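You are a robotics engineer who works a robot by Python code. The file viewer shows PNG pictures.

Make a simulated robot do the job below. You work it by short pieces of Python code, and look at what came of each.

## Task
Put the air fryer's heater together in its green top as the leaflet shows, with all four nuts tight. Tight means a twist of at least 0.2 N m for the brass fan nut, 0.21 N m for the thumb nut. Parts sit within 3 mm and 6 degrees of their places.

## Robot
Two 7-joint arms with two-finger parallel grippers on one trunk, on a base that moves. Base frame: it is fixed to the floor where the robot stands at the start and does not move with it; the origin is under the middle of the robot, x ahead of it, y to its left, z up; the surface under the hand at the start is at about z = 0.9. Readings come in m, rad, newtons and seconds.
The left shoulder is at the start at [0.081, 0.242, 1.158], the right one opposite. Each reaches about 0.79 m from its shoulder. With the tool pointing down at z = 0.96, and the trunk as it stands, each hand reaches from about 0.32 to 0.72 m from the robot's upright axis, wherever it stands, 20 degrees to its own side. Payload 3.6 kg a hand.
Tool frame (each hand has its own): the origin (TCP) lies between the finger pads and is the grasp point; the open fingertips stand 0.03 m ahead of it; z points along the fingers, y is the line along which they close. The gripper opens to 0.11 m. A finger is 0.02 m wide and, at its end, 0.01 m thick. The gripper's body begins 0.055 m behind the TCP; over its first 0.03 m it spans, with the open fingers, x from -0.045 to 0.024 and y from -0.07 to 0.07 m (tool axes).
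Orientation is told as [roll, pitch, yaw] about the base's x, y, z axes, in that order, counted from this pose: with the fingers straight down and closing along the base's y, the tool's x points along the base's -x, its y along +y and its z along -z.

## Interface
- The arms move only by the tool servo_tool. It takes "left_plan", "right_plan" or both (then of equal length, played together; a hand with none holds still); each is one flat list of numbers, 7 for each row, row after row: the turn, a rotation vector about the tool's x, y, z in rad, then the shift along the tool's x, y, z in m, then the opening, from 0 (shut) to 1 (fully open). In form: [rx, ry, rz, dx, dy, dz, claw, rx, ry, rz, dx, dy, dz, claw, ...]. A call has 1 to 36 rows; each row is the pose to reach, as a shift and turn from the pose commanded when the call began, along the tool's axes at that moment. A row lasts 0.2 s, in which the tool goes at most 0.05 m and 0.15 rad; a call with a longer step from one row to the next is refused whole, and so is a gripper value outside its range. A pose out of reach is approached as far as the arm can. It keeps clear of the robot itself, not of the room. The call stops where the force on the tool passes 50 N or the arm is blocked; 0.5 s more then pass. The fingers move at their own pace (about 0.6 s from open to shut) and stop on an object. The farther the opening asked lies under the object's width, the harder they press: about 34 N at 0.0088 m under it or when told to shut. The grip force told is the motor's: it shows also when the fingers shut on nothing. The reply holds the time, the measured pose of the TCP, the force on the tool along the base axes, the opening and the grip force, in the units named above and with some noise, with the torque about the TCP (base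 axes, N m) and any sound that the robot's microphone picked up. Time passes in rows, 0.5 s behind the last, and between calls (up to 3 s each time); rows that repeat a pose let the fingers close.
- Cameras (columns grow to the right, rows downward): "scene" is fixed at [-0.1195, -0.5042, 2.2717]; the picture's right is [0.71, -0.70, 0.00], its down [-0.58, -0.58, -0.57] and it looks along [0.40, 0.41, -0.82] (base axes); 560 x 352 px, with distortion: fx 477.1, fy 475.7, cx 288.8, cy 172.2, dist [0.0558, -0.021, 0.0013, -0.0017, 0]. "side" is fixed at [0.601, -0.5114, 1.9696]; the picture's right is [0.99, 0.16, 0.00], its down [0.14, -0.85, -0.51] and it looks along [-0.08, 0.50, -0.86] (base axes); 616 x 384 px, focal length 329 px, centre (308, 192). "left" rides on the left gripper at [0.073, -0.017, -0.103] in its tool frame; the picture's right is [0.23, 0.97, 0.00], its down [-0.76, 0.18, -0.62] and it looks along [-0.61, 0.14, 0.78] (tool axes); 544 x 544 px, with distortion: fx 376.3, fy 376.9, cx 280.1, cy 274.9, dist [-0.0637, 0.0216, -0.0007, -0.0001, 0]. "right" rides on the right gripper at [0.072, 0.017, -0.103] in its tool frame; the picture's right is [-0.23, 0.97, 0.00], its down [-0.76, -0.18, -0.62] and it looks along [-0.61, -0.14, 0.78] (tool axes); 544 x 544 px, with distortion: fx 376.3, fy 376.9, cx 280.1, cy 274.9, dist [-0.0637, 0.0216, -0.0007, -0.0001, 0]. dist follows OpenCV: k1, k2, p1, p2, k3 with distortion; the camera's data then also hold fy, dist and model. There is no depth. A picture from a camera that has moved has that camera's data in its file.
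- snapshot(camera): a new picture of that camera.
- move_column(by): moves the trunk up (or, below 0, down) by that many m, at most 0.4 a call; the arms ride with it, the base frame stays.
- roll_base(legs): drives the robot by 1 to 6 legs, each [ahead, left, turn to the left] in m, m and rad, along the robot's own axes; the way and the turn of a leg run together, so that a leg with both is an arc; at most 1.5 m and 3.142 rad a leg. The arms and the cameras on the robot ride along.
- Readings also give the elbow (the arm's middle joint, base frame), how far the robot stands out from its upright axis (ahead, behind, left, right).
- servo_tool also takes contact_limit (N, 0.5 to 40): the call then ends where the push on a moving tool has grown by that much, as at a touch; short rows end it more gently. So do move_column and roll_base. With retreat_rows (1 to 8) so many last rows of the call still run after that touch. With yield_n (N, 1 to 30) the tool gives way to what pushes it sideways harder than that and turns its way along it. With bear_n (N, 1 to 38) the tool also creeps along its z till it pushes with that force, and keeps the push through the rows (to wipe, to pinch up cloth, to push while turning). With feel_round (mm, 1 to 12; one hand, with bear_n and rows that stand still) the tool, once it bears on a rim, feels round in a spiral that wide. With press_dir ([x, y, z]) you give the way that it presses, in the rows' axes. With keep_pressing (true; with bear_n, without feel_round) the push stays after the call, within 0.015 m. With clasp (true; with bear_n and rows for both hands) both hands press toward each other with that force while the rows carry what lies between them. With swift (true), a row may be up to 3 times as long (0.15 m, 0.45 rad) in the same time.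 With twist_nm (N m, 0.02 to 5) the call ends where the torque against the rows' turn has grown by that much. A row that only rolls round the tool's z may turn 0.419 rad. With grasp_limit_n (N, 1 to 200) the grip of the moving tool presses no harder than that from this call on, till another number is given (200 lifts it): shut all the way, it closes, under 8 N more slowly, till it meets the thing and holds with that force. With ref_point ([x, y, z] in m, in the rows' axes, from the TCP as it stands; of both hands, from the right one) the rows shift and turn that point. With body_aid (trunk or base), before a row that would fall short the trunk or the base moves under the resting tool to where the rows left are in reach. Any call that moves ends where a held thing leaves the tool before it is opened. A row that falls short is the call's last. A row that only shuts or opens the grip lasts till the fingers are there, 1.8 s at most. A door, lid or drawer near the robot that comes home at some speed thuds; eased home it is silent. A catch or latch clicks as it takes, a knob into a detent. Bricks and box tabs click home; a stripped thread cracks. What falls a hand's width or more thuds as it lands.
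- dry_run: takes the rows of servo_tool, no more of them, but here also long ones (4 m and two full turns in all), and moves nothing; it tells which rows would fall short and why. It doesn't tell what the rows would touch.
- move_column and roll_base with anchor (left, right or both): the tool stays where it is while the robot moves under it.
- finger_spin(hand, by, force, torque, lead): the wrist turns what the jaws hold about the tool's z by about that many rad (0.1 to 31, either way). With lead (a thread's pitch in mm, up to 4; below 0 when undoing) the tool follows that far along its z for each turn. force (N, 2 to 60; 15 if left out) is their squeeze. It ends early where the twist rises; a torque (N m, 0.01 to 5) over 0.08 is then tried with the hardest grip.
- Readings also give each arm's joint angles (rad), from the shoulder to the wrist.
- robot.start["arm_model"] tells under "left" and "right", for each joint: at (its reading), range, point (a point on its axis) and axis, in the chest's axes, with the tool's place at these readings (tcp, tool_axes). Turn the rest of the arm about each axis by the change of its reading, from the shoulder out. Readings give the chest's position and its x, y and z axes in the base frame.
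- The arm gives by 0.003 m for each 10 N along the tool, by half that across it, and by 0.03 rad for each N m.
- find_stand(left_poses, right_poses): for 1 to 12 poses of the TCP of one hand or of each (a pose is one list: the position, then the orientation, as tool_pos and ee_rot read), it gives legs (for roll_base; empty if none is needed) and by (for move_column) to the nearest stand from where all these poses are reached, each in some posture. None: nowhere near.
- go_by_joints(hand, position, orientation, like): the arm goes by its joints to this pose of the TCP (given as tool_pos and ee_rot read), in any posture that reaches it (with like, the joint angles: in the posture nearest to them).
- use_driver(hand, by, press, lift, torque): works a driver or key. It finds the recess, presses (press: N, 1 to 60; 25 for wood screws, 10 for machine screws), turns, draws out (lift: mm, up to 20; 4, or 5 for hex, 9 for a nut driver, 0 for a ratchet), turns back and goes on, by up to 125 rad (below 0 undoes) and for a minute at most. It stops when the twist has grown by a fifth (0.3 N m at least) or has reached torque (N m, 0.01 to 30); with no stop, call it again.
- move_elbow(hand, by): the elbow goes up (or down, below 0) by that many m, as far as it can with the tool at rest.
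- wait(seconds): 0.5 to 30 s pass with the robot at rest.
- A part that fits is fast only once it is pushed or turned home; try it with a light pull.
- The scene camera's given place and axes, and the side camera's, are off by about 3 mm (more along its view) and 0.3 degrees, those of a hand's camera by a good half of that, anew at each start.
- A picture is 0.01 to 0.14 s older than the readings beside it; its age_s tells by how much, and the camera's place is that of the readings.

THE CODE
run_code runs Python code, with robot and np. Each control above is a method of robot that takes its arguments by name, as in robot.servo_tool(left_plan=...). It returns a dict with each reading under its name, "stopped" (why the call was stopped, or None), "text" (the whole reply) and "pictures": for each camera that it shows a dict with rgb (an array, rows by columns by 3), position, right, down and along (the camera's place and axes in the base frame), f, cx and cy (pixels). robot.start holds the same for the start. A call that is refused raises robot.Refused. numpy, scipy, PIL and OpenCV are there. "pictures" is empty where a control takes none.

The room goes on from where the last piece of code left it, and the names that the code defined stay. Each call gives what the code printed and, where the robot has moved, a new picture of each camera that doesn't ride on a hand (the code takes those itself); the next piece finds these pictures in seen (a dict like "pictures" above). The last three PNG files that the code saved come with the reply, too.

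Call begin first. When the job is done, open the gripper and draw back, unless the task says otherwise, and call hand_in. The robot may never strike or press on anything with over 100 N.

Request:
begin()

```text
The code runs in /workdir/runs/start0.
time_s: 0.0
left_tool_pos: [0.3457, 0.0454, 1.1632]
left_ee_rot: [0.001, 0.0, 0.002]
left_contact_force: [0.2, 0.4, -0.3]
left_moment: [0.02, 0.05, 0.03]
left_grip_width: 0.1098
left_grip_force: 0.2
left_joint angles: [2.51, 0.384, -1.707, 1.963, 2.84, -1.773, 2.044]
left_elbow: [0.3017, 0.3317, 1.3645]
right_tool_pos: [0.4061, -0.2477, 1.199]
right_ee_rot: [0.0, 0.001, -0.001]
right_contact_force: [0.2, -0.8, -0.5]
right_moment: [0.02, -0.04, 0.0]
right_grip_width: 0.1098
right_grip_force: 0.0
right_joint angles: [2.395, 0.911, -1.609, 1.892, -1.943, 2.41, -2.998]
right_elbow: [0.2534, -0.4692, 1.2867]
trunk travel left (down, up): [-0.274, 0.489]
robot x, y, heading: [-0.0007, 0.004, -0.001]
stands out: [0.46, 0.282, 0.39, 0.536]
chest position: [0.0619, 0.0005, 1.1616]
chest axes: [[0.9851, 0.0, -0.1721], [0.0, 1.0, 0.0001], [0.1721, -0.0001, 0.9851]]
at 0 s; pictures: scene, side
```

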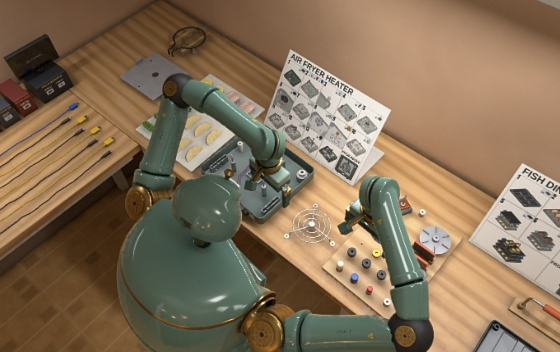

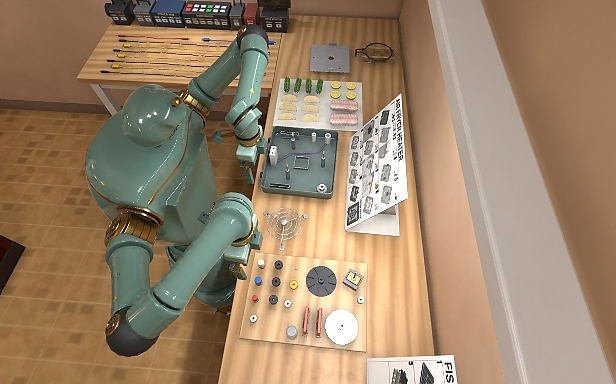

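```python
from PIL import Image
import cv2, json
print(robot.start.keys())
print(robot.start['arm_model'])
def save(p,name,scale=1,crop=None):
    im=Image.fromarray(p['rgb'] if isinstance(p,dict) else p)
    if crop: im=im.crop(crop)
    if scale!=1: im=im.resize((int(im.width*scale),int(im.height*scale)),Image.LANCZOS)
    im.save(name)
r=robot.snapshot(camera='left'); print(r.keys()); print(r['text']); 
pl=r['pictures']['left']; print({k:v for k,v in pl.items() if k!='rgb'})
save(pl,'l.png',1.6)
r=robot.snapshot(camera='right'); pr=r['pictures']['right']; save(pr,'r.png',1.6)
r=robot.snapshot(camera='side'); ps=r['pictures']['side']; save(ps,'s.png',4,(220,20,450,370))
```

```text
dict_keys(['stopped', 'text', 'time_s', 'left_tool_pos', 'left_ee_rot', 'left_contact_force', 'left_moment', 'left_grip_width', 'left_grip_force', 'left_joint angles', 'left_elbow', 'right_tool_pos', 'right_ee_rot', 'right_contact_force', 'right_moment', 'right_grip_width', 'right_grip_force', 'right_joint angles', 'right_elbow', 'trunk travel left (down, up)', 'robot x, y, heading', 'stands out', 'chest position', 'chest axes', 'pictures', 'arm_model'])
{'left': {'at': [2.50909, 0.38415, -1.70763, 1.96384, 2.8393, -1.77395, 2.04308], 'range': [[-1.15192, 2.96706], [-0.40143, 2.56563], [-2.56563, 2.56563], [0.03491, 2.51327], [-2.86234, 2.86234], [-2.86234, 2.86234], [-3.00197, 3.00197]], 'point': [[0.0194, 0.1738, 0.0002], [0.0194, 0.2418, 0.0002], [0.0706, 0.2769, 0.0702], [0.1998, 0.332, 0.2399], [0.227, 0.2404, 0.2548], [0.2455, 0.0462, 0.2383], [0.255, 0.0462, 0.1842]], 'axis': [[0.0, -1.0, 0.0001], [-0.8069, 0.0001, 0.5907], [-0.5477, -0.3749, -0.748], [0.7692, 0.1263, -0.6265], [-0.0945, 0.992, 0.084], [-0.846, 0.3931, 0.3601], [-0.172, -0.0001, 0.9851]], 'slides': [False, False, False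, False, False, False, False], 'tcp': [0.2782, 0.0462, 0.0512], 'tool_axes': [[-0.9851, -0.0009, -0.172], [-0.0009, 1.0, 0.0], [0.172, 0.0001, -0.9851]]}, 'right': {'at': [2.39424, 0.91124, -1.60954, 1.89159, -1.9429, 2.41047, -2.99865], 'range': [[-1.15192, 2.96706], [-0.40143, 2.56563], [-2.56563, 2.56563], [0.03491, 2.51327], [-2.86234, 2.86234], [-2.86234, 2.86234], [-3.00197, 3.00197]], 'point': [[0.0194, -0.1736, 0.0002], [0.0194, -0.2416, 0.0002], [0.0583, -0.3156, 0.0423], [0.1657, -0.4703, 0.1567], [0.2197, -0.41, 0.2095], [0.299, -0.2474, 0.2846], [0.3084, -0.2474, 0.2304]], 'axis': [[0.0, -1.0, 0.0001], [0.7339, -0.0001, -0.6793], [0.4163, -0.7902, 0.4498], [-0.7126, 0.0238, 0.7012], [0.4048, 0.8303, 0.3831], [-0.0356, 0.857, -0.5141], [0.172, -0.0002, -0.9851]], 'slides': [False, False, False, False, False, False, False], 'tcp': [0.3317, -0.2474, 0.0974], 'tool_axes': [[-0.9851, -0.0002, -0.172], [-0.0001, 1.0, -0.0002], [0.172, -0.0002, -0.9851]]}}
dict_keys(['stopped', 'text', 'taken', 'pictures'])
taken
{'position': array([0.2723, 0.0277, 1.2648]), 'right': array([-2.288e-01,  9.734e-01, -2.000e-04]), 'down': array([0.7613, 0.179 , 0.6232]), 'along': array([ 0.6066,  0.1425, -0.7821]), 'f': 376.3, 'cx': 280.1, 'cy': 274.9, 'fy': 376.9, 'dist': array([-0.0637,  0.0216, -0.0007, -0.0001,  0.    ]), 'model': 'radial', 'age_s': 0.049}
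at 0 s; pictures: l.png, r.png, s.png
```

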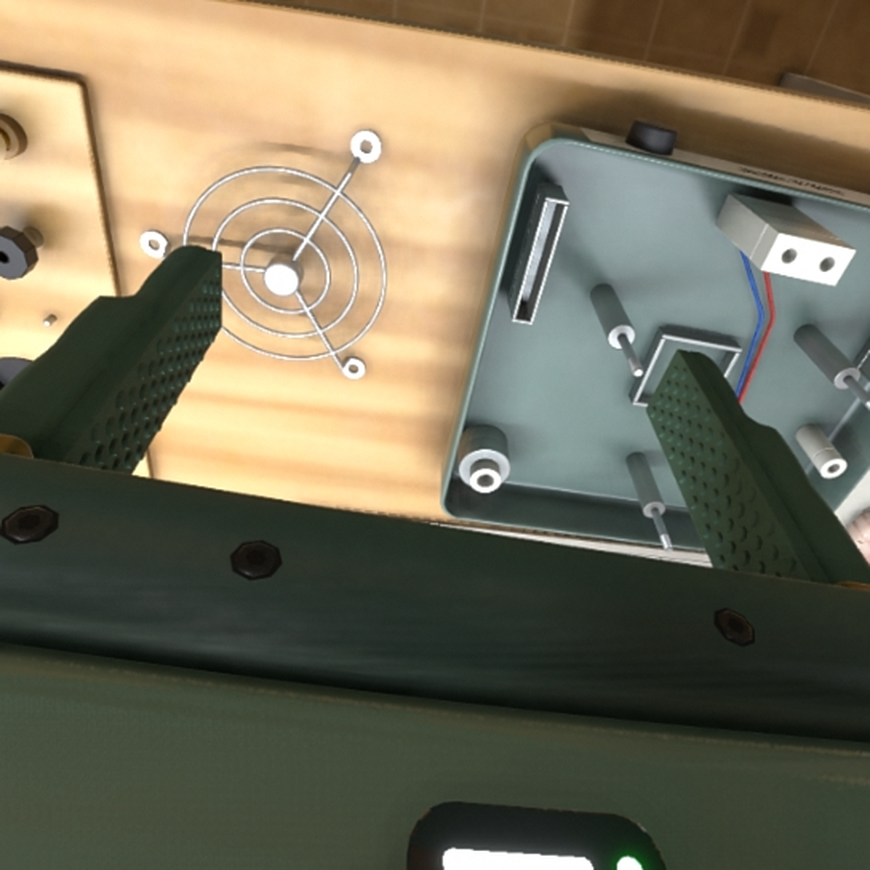

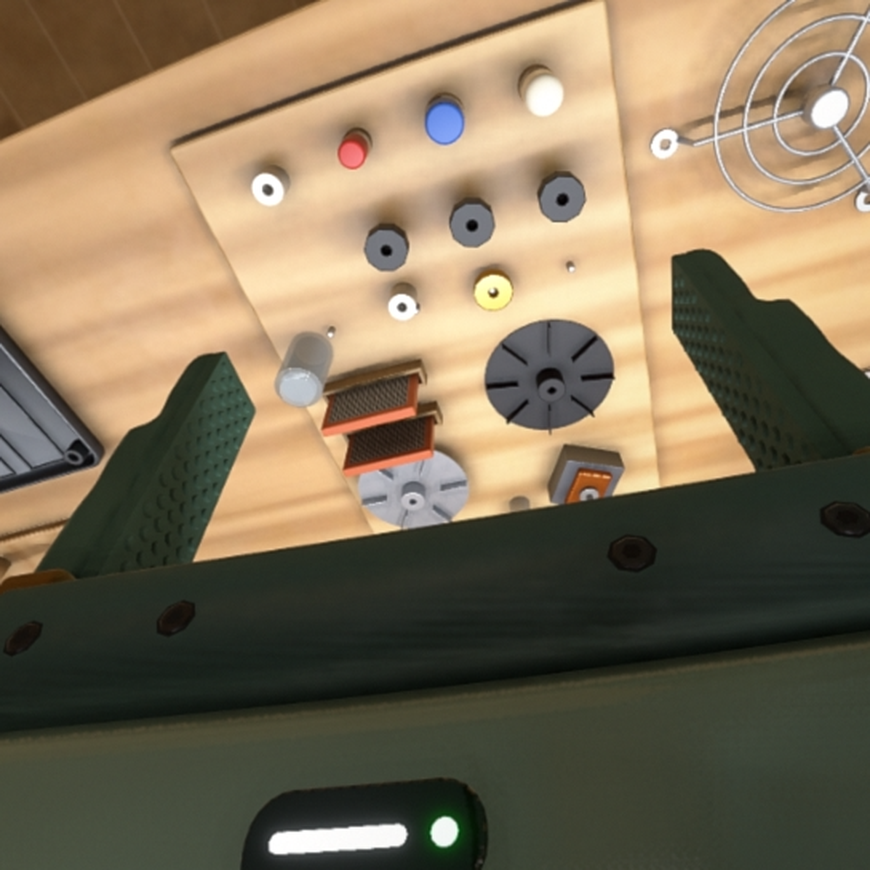

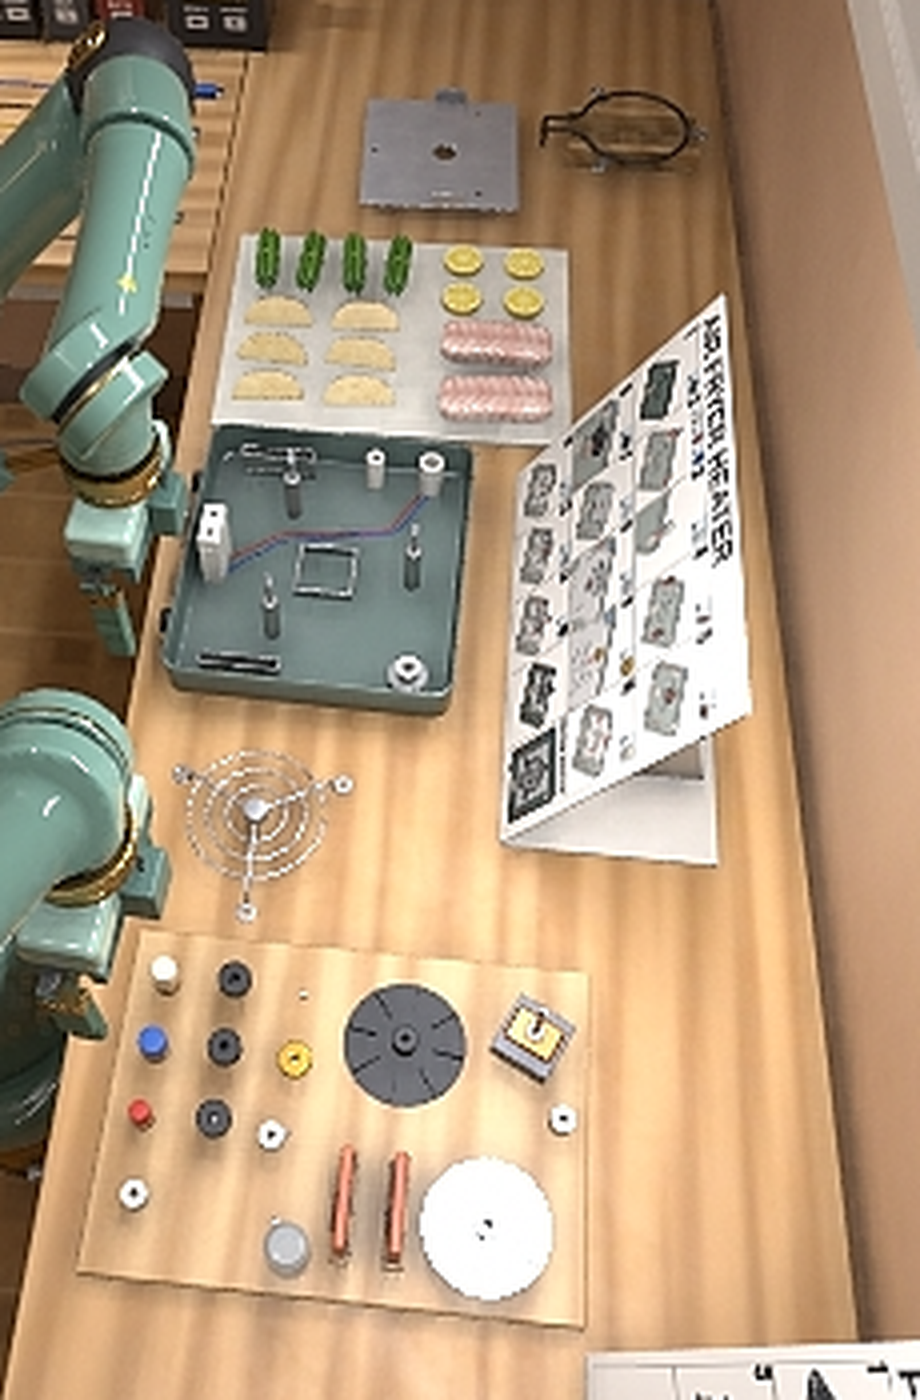

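```python
from scipy.spatial.transform import Rotation as Rot
R0=np.array([[-1,0,0],[0,1,0],[0,0,-1.]]).T
def rpy2R(rpy): return Rot.from_euler('xyz',rpy).as_matrix()@R0
def R2rpy(R): return Rot.from_matrix(R@R0.T).as_euler('xyz')
def Kd(p):
    K=np.array([[p['f'],0,p['cx']],[0,p.get('fy',p['f']),p['cy']],[0,0,1.]])
    d=np.array(p.get('dist',np.zeros(5)),float)
    return K,d
def camR(p):
    M=np.array([p['right'],p['down'],p['along']],float).T
    U,_,Vt=np.linalg.svd(M); return U@Vt
def ray(p,u,v):
    K,d=Kd(p)
    n=cv2.undistortPointsIter(np.array([[[u,v]]],float),K,d,None,None,(3,50,1e-9))[0,0]
    w=camR(p)@np.array([n[0],n[1],1.]); return np.array(p['position'],float),w/np.linalg.norm(w)
def onz(p,u,v,z):
    o,w=ray(p,u,v); return o+w*(z-o[2])/w[2]
def proj(p,X):
    X=np.atleast_2d(np.array(X,float)); K,d=Kd(p)
    c=(X-np.array(p['position']))@camR(p)
    uv,_=cv2.projectPoints(c.reshape(-1,1,3),np.zeros(3),np.zeros(3),K,d)
    return uv.reshape(-1,2)
def tri(obs):
    A=np.zeros((3,3));b=np.zeros(3);rs=[]
    for p,u,v in obs:
        o,w=ray(p,u,v);M=np.eye(3)-np.outer(w,w);A+=M;b+=M@o;rs.append((o,M))
    X=np.linalg.solve(A,b); return X,[round(float(np.linalg.norm(M@(X-o)))*1000,2) for o,M in rs]
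psc=robot.start['pictures']['scene']; ps=robot.start['pictures']['side']
np.set_printoptions(precision=4,suppress=True,linewidth=160)
for a,b in [((290,50),(401,94)),((391,109),(408,198)),((351,186),(345,229))]:
    print(tri([(psc,*a),(ps,*b)]))
save(psc,'s.png',5,(250,30,410,200))
```

```text
(array([0.7791, 0.3959, 1.1712]), [2.0, 2.0])
(array([ 0.8038, -0.0194,  1.178 ]), [3.0, 3.0])
(array([ 0.6527, -0.0239,  0.9186]), [0.38, 0.38])
at 0 s; pictures: s.png
```

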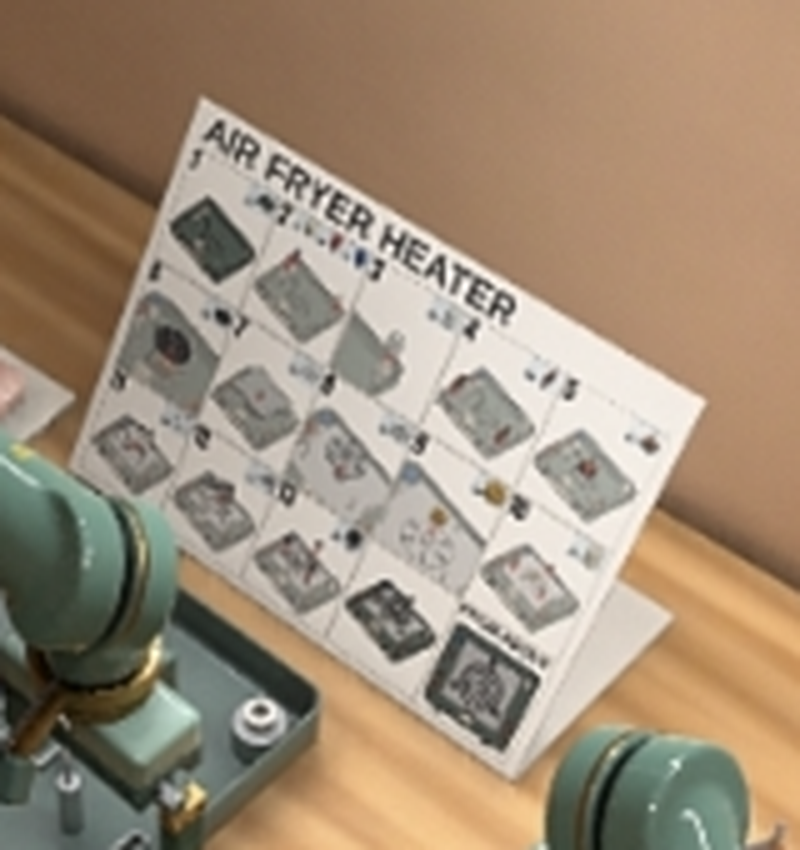

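```python
S=dict(robot.start)
G={'left':1.0,'right':1.0}
def upd(r):
    for k,v in r.items():
        if k not in('pictures',): S[k]=v
    return r
def pose(h): return np.array(S[h+'_tool_pos'],float), rpy2R(S[h+'_ee_rot'])
def st(h):
    print(h,'p',np.array(S[h+'_tool_pos']),'rpy',np.array(S[h+'_ee_rot']),'F',S[h+'_contact_force'],'M',S[h+'_moment'],'w',S[h+'_grip_width'],'gf',S[h+'_grip_force'],'stop',S.get('stopped'))
def rows_to(h,p,R=None,g=None,step=0.035,astep=0.12,hold=0,n=None):
    p0,Rr=pose(h)
    if R is None: R=Rr
    if p is None: p=p0
    if g is None: g=G[h]
    d=Rr.T@(np.array(p,float)-p0); rv=Rot.from_matrix(Rr.T@R).as_rotvec()
    if n is None: n=max(1,int(np.ceil(max(np.linalg.norm(d)/step,np.linalg.norm(rv)/astep))))
    rows=[list(rv*(i+1)/n)+list(d*(i+1)/n)+[g] for i in range(n)]
    rows+= [rows[-1]]*hold
    return rows
def flat(rows): return [float(x) for r in rows for x in r]
def servo(h,rows,**kw):
    r=robot.servo_tool(**{h+'_plan':flat(rows)},**kw); upd(r); G[h]=rows[-1][6]
    if r['stopped']: print('STOPPED:',r['stopped'])
    for l in r['text'].split('\n'):
        if any(w in l.lower() for w in('sound','short','heard','click','thud')): print('  >>',l)
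    return r
def move(h,p=None,R=None,g=None,step=0.035,astep=0.12,hold=0,**kw):
    if R is not None and np.shape(R)==(3,): R=rpy2R(R)
    rows=rows_to(h,p,R,g,step,astep,hold)
    while len(rows)>36:
        r=servo(h,rows[:30],**kw)
        if r['stopped']: return r
        rows=rows_to(h,p,R,g,step,astep,hold)
    return servo(h,rows,**kw)
def dry(h,p,R=None):
    if R is not None and np.shape(R)==(3,): R=rpy2R(R)
    rows=rows_to(h,p,R,step=0.05,astep=0.15)
    if len(rows)>36: rows=rows_to(h,p,R,n=36)
    r=robot.dry_run(**{h+'_plan':flat(rows)}); return r['text']
def snap(c):
    return robot.snapshot(camera=c)['pictures'][c]
CAMP={'left':np.array([0.073,-0.017,-0.103]),'right':np.array([0.072,0.017,-0.103])}
def look(h,X,dist,rpy,px=(280,170)):
    R=rpy2R(rpy); s=1 if h=='left' else -1
    Rc=np.array([[0.23*s,0.97,0],[-0.76,0.18*s,-0.62],[-0.61,0.14*s,0.78]]).T
    w=Rc@np.array([(px[0]-280)/376,(px[1]-275)/376,1]); w/=np.linalg.norm(w)
    return np.array(X)-R@(w*dist+CAMP[h])
Lc=np.array([0.716,0.186,1.045])
rpy=[0,-0.65,0]
p=look('left',Lc,0.33,rpy); print(p, rpy2R(rpy)[:,2])
print(dry('left',p,rpy))
```

```text
[0.552  0.1744 1.1721] [ 0.6052  0.     -0.7961]
every row is in reach
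at 0 s; pictures: scene, side
```

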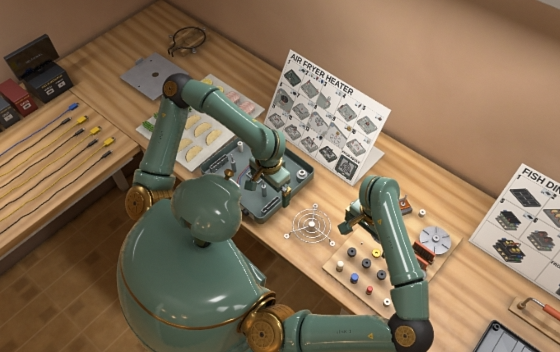

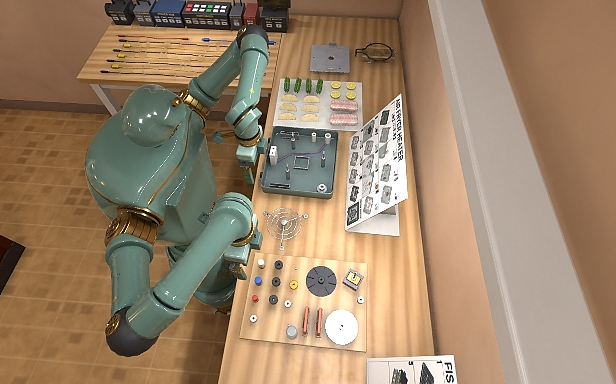

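```python
r=move('left',p,rpy); st('left'); print(r['text'])
P0=snap('left')
save(P0['rgb'][::-1,::-1].copy(),'l.png',2)
```

```text
left p [0.552  0.1734 1.1715] rpy [-0.003 -0.646 -0.001] F [1.4, -0.9, 0.2] M [0.03, 0.02, -0.02] w 0.1098 gf 0.1 stop None
time_s: 2.0
left_tool_pos: [0.552, 0.1734, 1.1715]
left_ee_rot: [-0.003, -0.646, -0.001]
left_contact_force: [1.4, -0.9, 0.2]
left_moment: [0.03, 0.02, -0.02]
left_grip_width: 0.1098
left_grip_force: 0.1
left_joint angles: [2.29, 0.726, -1.707, 1.895, 1.943, -1.677, 1.691]
left_elbow: [0.2998, 0.425, 1.2861]
right_tool_pos: [0.4057, -0.2466, 1.199]
right_ee_rot: [0.0, 0.001, -0.001]
right_contact_force: [-0.5, 0.2, -0.2]
right_moment: [0.03, 0.0, 0.04]
right_grip_width: 0.1098
right_grip_force: 0.1
right_joint angles: [2.396, 0.911, -1.611, 1.89, -1.943, 2.412, -3.0]
right_elbow: [0.25, -0.4718, 1.2874]
left joints allow a turn about the tool's z of: [4.887, -1.396]
trunk travel left (down, up): [-0.274, 0.489]
robot x, y, heading: [-0.0007, 0.004, -0.001]
stands out: [0.578, 0.282, 0.493, 0.536]
chest position: [0.0617, 0.0003, 1.1616]
chest axes: [[0.9851, 0.0, -0.1718], [0.0, 1.0, 0.0002], [0.1718, -0.0002, 0.9851]]
at 2 s; pictures: scene, side, l.png
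```

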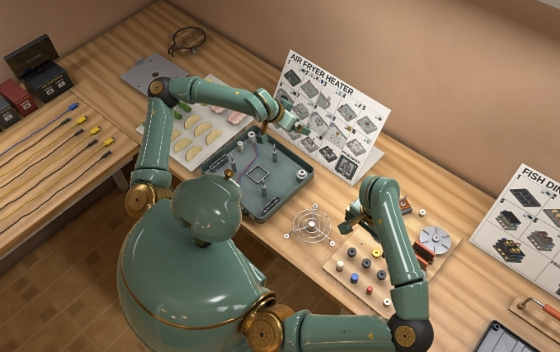

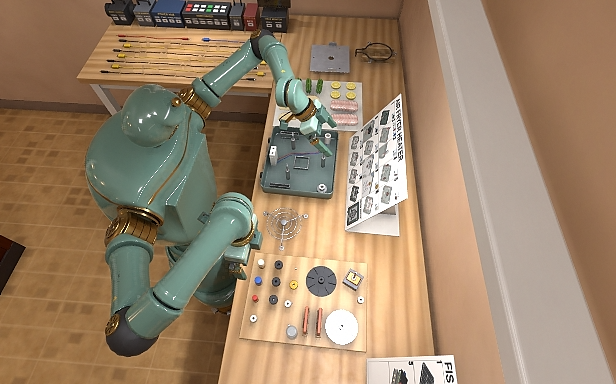

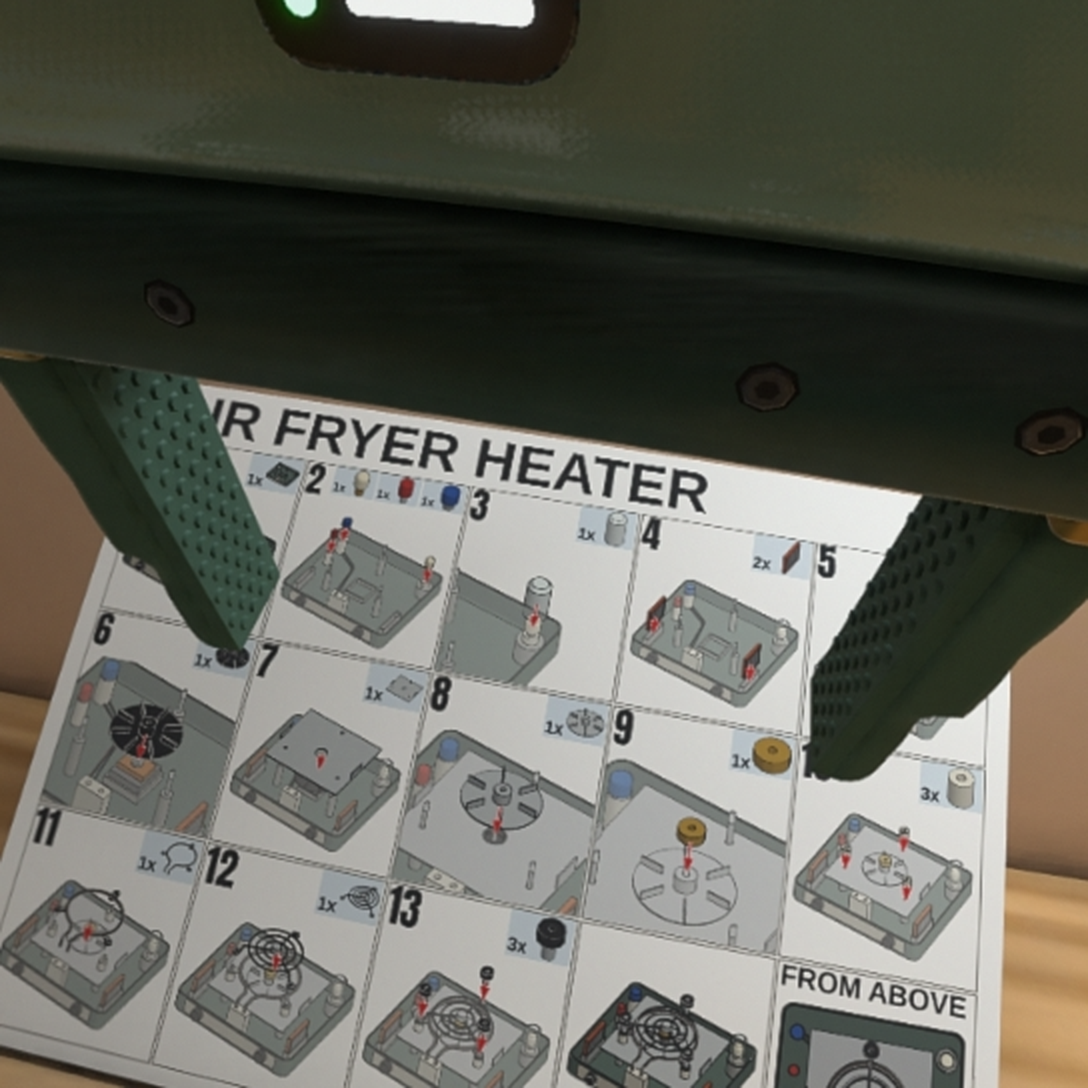

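```python
TL=np.array([0.779,0.396,1.173]); TR=np.array([0.804,-0.019,1.175]); BR=np.array([0.6527,-0.027,0.915])
eu=(TR-TL)/np.linalg.norm(TR-TL); ev=BR-TR; ev-=eu*(ev@eu); Hh=np.linalg.norm(ev); ev/=Hh; en=np.cross(ev,eu); print(en,Hh)
def rect(p,O,eu,ev,w,h,res):
    us=np.arange(0,w,res);vs=np.arange(0,h,res)
    U,V=np.meshgrid(us,vs); X=O+U[...,None]*eu+V[...,None]*ev
    uv=proj(p,X.reshape(-1,3)).reshape(len(vs),len(us),2).astype(np.float32)
    return cv2.remap(p['rgb'],uv[...,0],uv[...,1],cv2.INTER_CUBIC)
def panel(i,j): return TL+eu*(0.046+0.081*j)+ev*(0.08+0.083*i)
def tipclear(p,rpy):
    R=rpy2R(rpy); tips=[p+R@np.array([a,b,0.03]) for a in(-.01,.01) for b in(-.065,.065)]
    return min((t-TL)@en for t in tips), min(t[2] for t in tips)
for i in range(3):
    rp=[0,[-0.7,-0.65,-0.45][i],0.0]
    for j in range(5):
        p=look('left',panel(i,j),[0.2,0.2,0.225][i],rp,(280,[180,170,150][i])); print(i,j,p,tipclear(p,rp))
save(rect(P0,TL-eu*0.01-ev*0.01,eu,ev,0.44,0.32,0.0004),'l.png')
```

```text
[-0.8626 -0.0495  0.5035] 0.3009154457354109
0 0 [0.6845 0.346  1.1592] (np.float64(0.042204632350800464), np.float64(1.1297807736608505))
0 1 [0.6894 0.2651 1.1596] (np.float64(0.04220463235080047), np.float64(1.1301704242144102))
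0 2 [0.6943 0.1843 1.1599] (np.float64(0.042204632350800395), np.float64(1.1305600747679698))
0 3 [0.6991 0.1034 1.1603] (np.float64(0.042204632350800415), np.float64(1.1309497253215297))
0 4 [0.704  0.0226 1.1607] (np.float64(0.042204632350800436), np.float64(1.1313393758750894))
1 0 [0.648  0.3442 1.0945] (np.float64(0.041356896480463), np.float64(1.0645815022849507))
1 1 [0.6528 0.2633 1.0949] (np.float64(0.04135689648046302), np.float64(1.0649711528385104))
1 2 [0.6577 0.1825 1.0953] (np.float64(0.04135689648046294), np.float64(1.06536080339207))
1 3 [0.6626 0.1016 1.0957] (np.float64(0.04135689648046285), np.float64(1.0657504539456297))
1 4 [0.6674 0.0208 1.0961] (np.float64(0.04135689648046286), np.float64(1.0661401044991894))
2 0 [0.6082 0.3415 1.0564] (np.float64(0.05768917575478633), np.float64(1.0250030057228106))
2 1 [0.613  0.2606 1.0568] (np.float64(0.05768917575478637), np.float64(1.0253926562763702))
2 2 [0.6179 0.1798 1.0571] (np.float64(0.057689175754786284), np.float64(1.0257823068299299))
2 3 [0.6228 0.0989 1.0575] (np.float64(0.05768917575478643), np.float64(1.02617195738349))
2 4 [0.6276 0.0181 1.0579] (np.float64(0.05768917575478643), np.float64(1.0265616079370496))
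at 2 s; pictures: l.png
```

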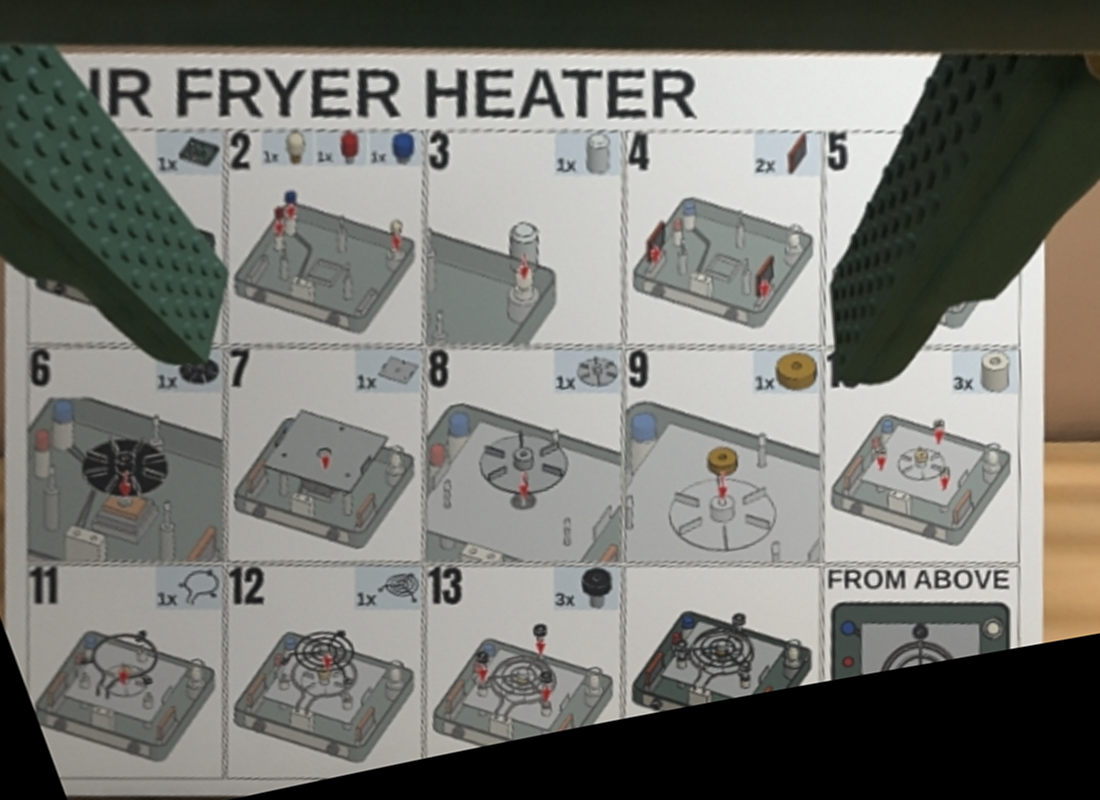

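```python
def panel(i,j): return TL+eu*(0.040+0.08*j)+ev*(0.085+0.087*i)
PAN={}
def scan(i,j,dist):
    rp=[0,[-0.7,-0.65,-0.45][i],0.0]
    p=look('left',panel(i,j),dist,rp,(280,[180,170,150][i]))
    r=move('left',p,rp,hold=1)
    ims=[]
    for k in range(3):
        P=snap('left'); ims.append(rect(P,panel(i,j)-eu*0.046-ev*0.048,eu,ev,0.092,0.096,0.00014).astype(float))
    PAN[i,j]=np.mean(ims,0).astype(np.uint8)
for j in range(5): scan(0,j,0.19)
for j in range(4,-1,-1): scan(1,j,0.19)
st('left')
save(np.vstack([np.hstack([PAN[0,0],PAN[0,1]]),np.hstack([PAN[0,2],PAN[0,3]])]),'a.png')
save(np.vstack([np.hstack([PAN[0,4],PAN[1,0]]),np.hstack([PAN[1,1],PAN[1,2]])]),'b.png')
save(np.hstack([PAN[1,3],PAN[1,4]]),'c.png')
```

```text
left p [0.6526 0.3496 1.0804] rpy [ 0.    -0.649 -0.001] F [-0.4, -0.1, 1.0] M [0.0, 0.02, 0.05] w 0.1098 gf 0.1 stop None
at 15 s; pictures: scene, side, a.png, b.png, c.png
```

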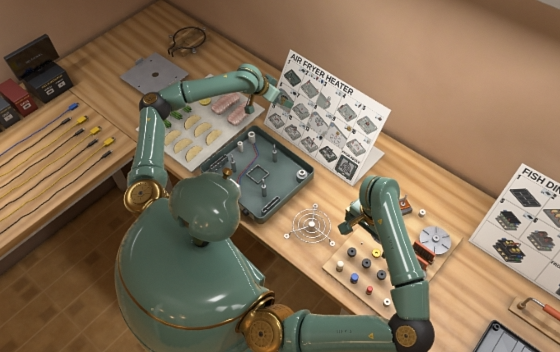

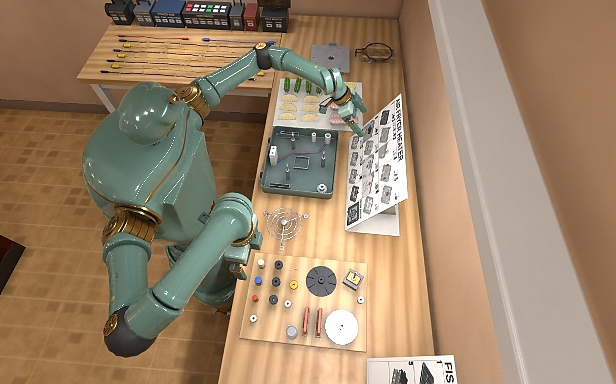

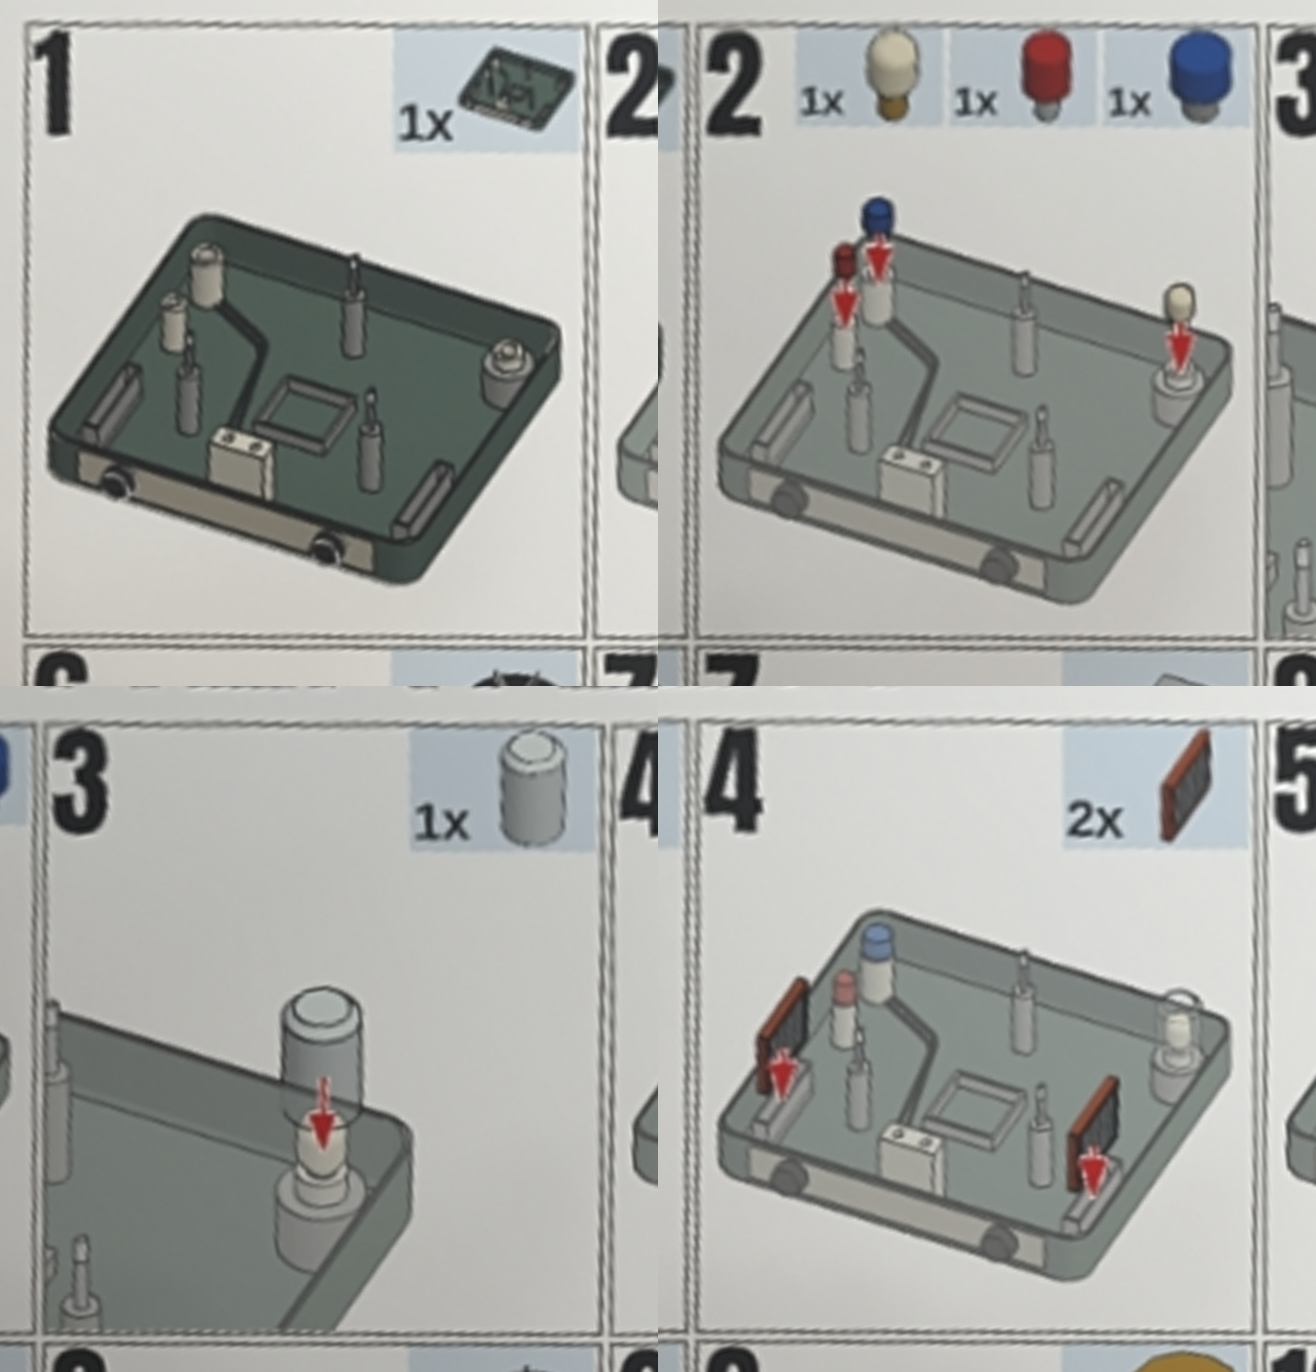

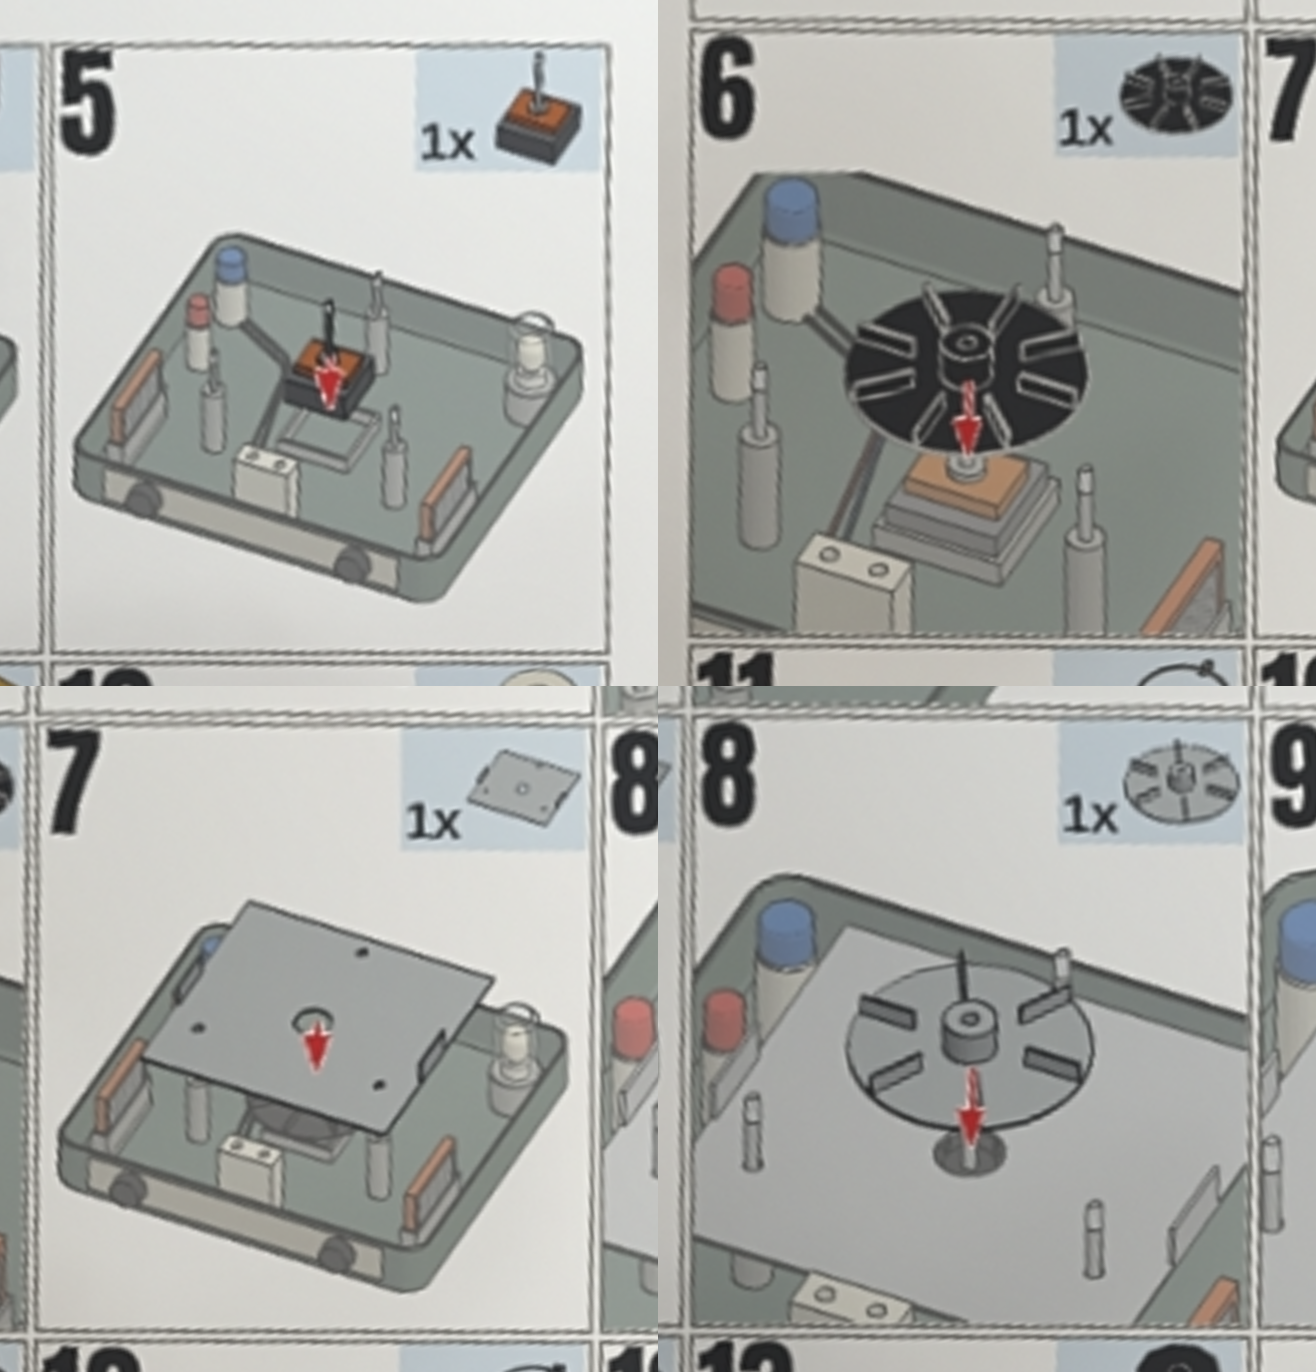

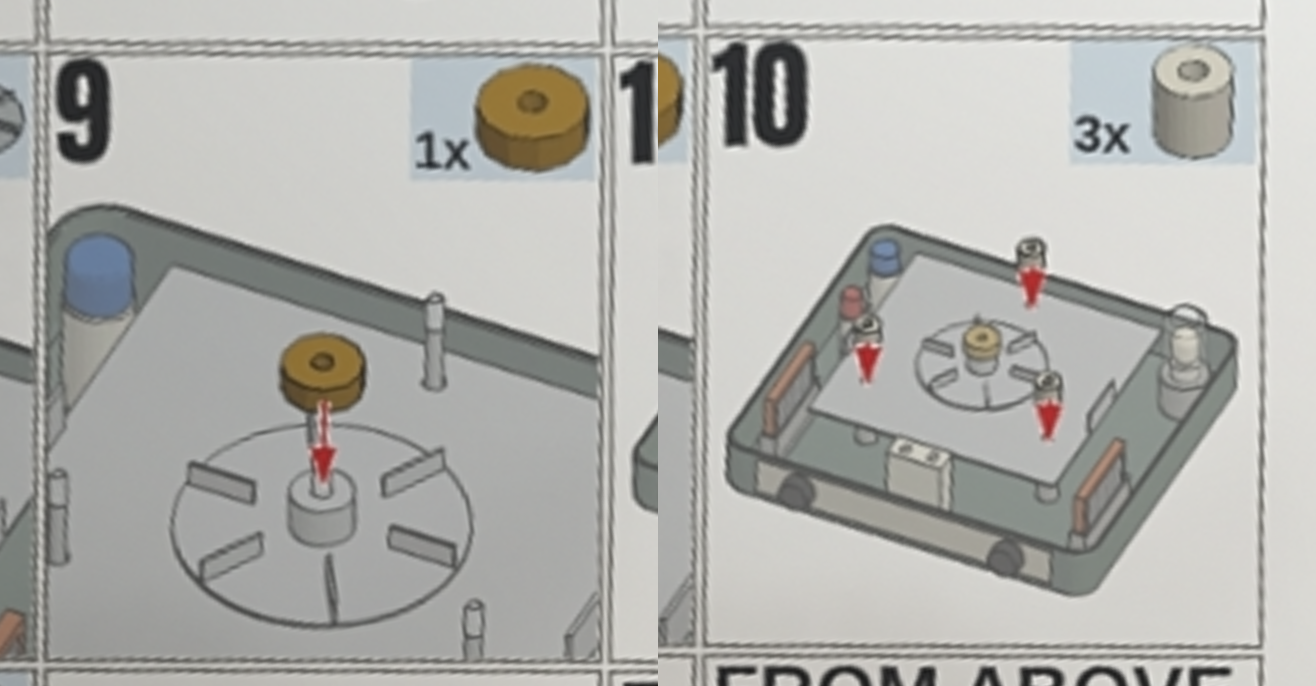

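```python
for j in range(5): scan(2,j,0.22)
st('left')
save(np.vstack([np.hstack([PAN[2,0],PAN[2,1]]),np.hstack([PAN[2,2],PAN[2,3]])]),'a.png')
save(PAN[2,4],'b.png',1.5)
```

```text
left p [0.6231 0.03   1.0434] rpy [-0.003 -0.453 -0.002] F [0.6, 0.9, 0.9] M [-0.01, 0.01, 0.02] w 0.1098 gf 0.1 stop None
at 21 s; pictures: scene, side, a.png, b.png
```

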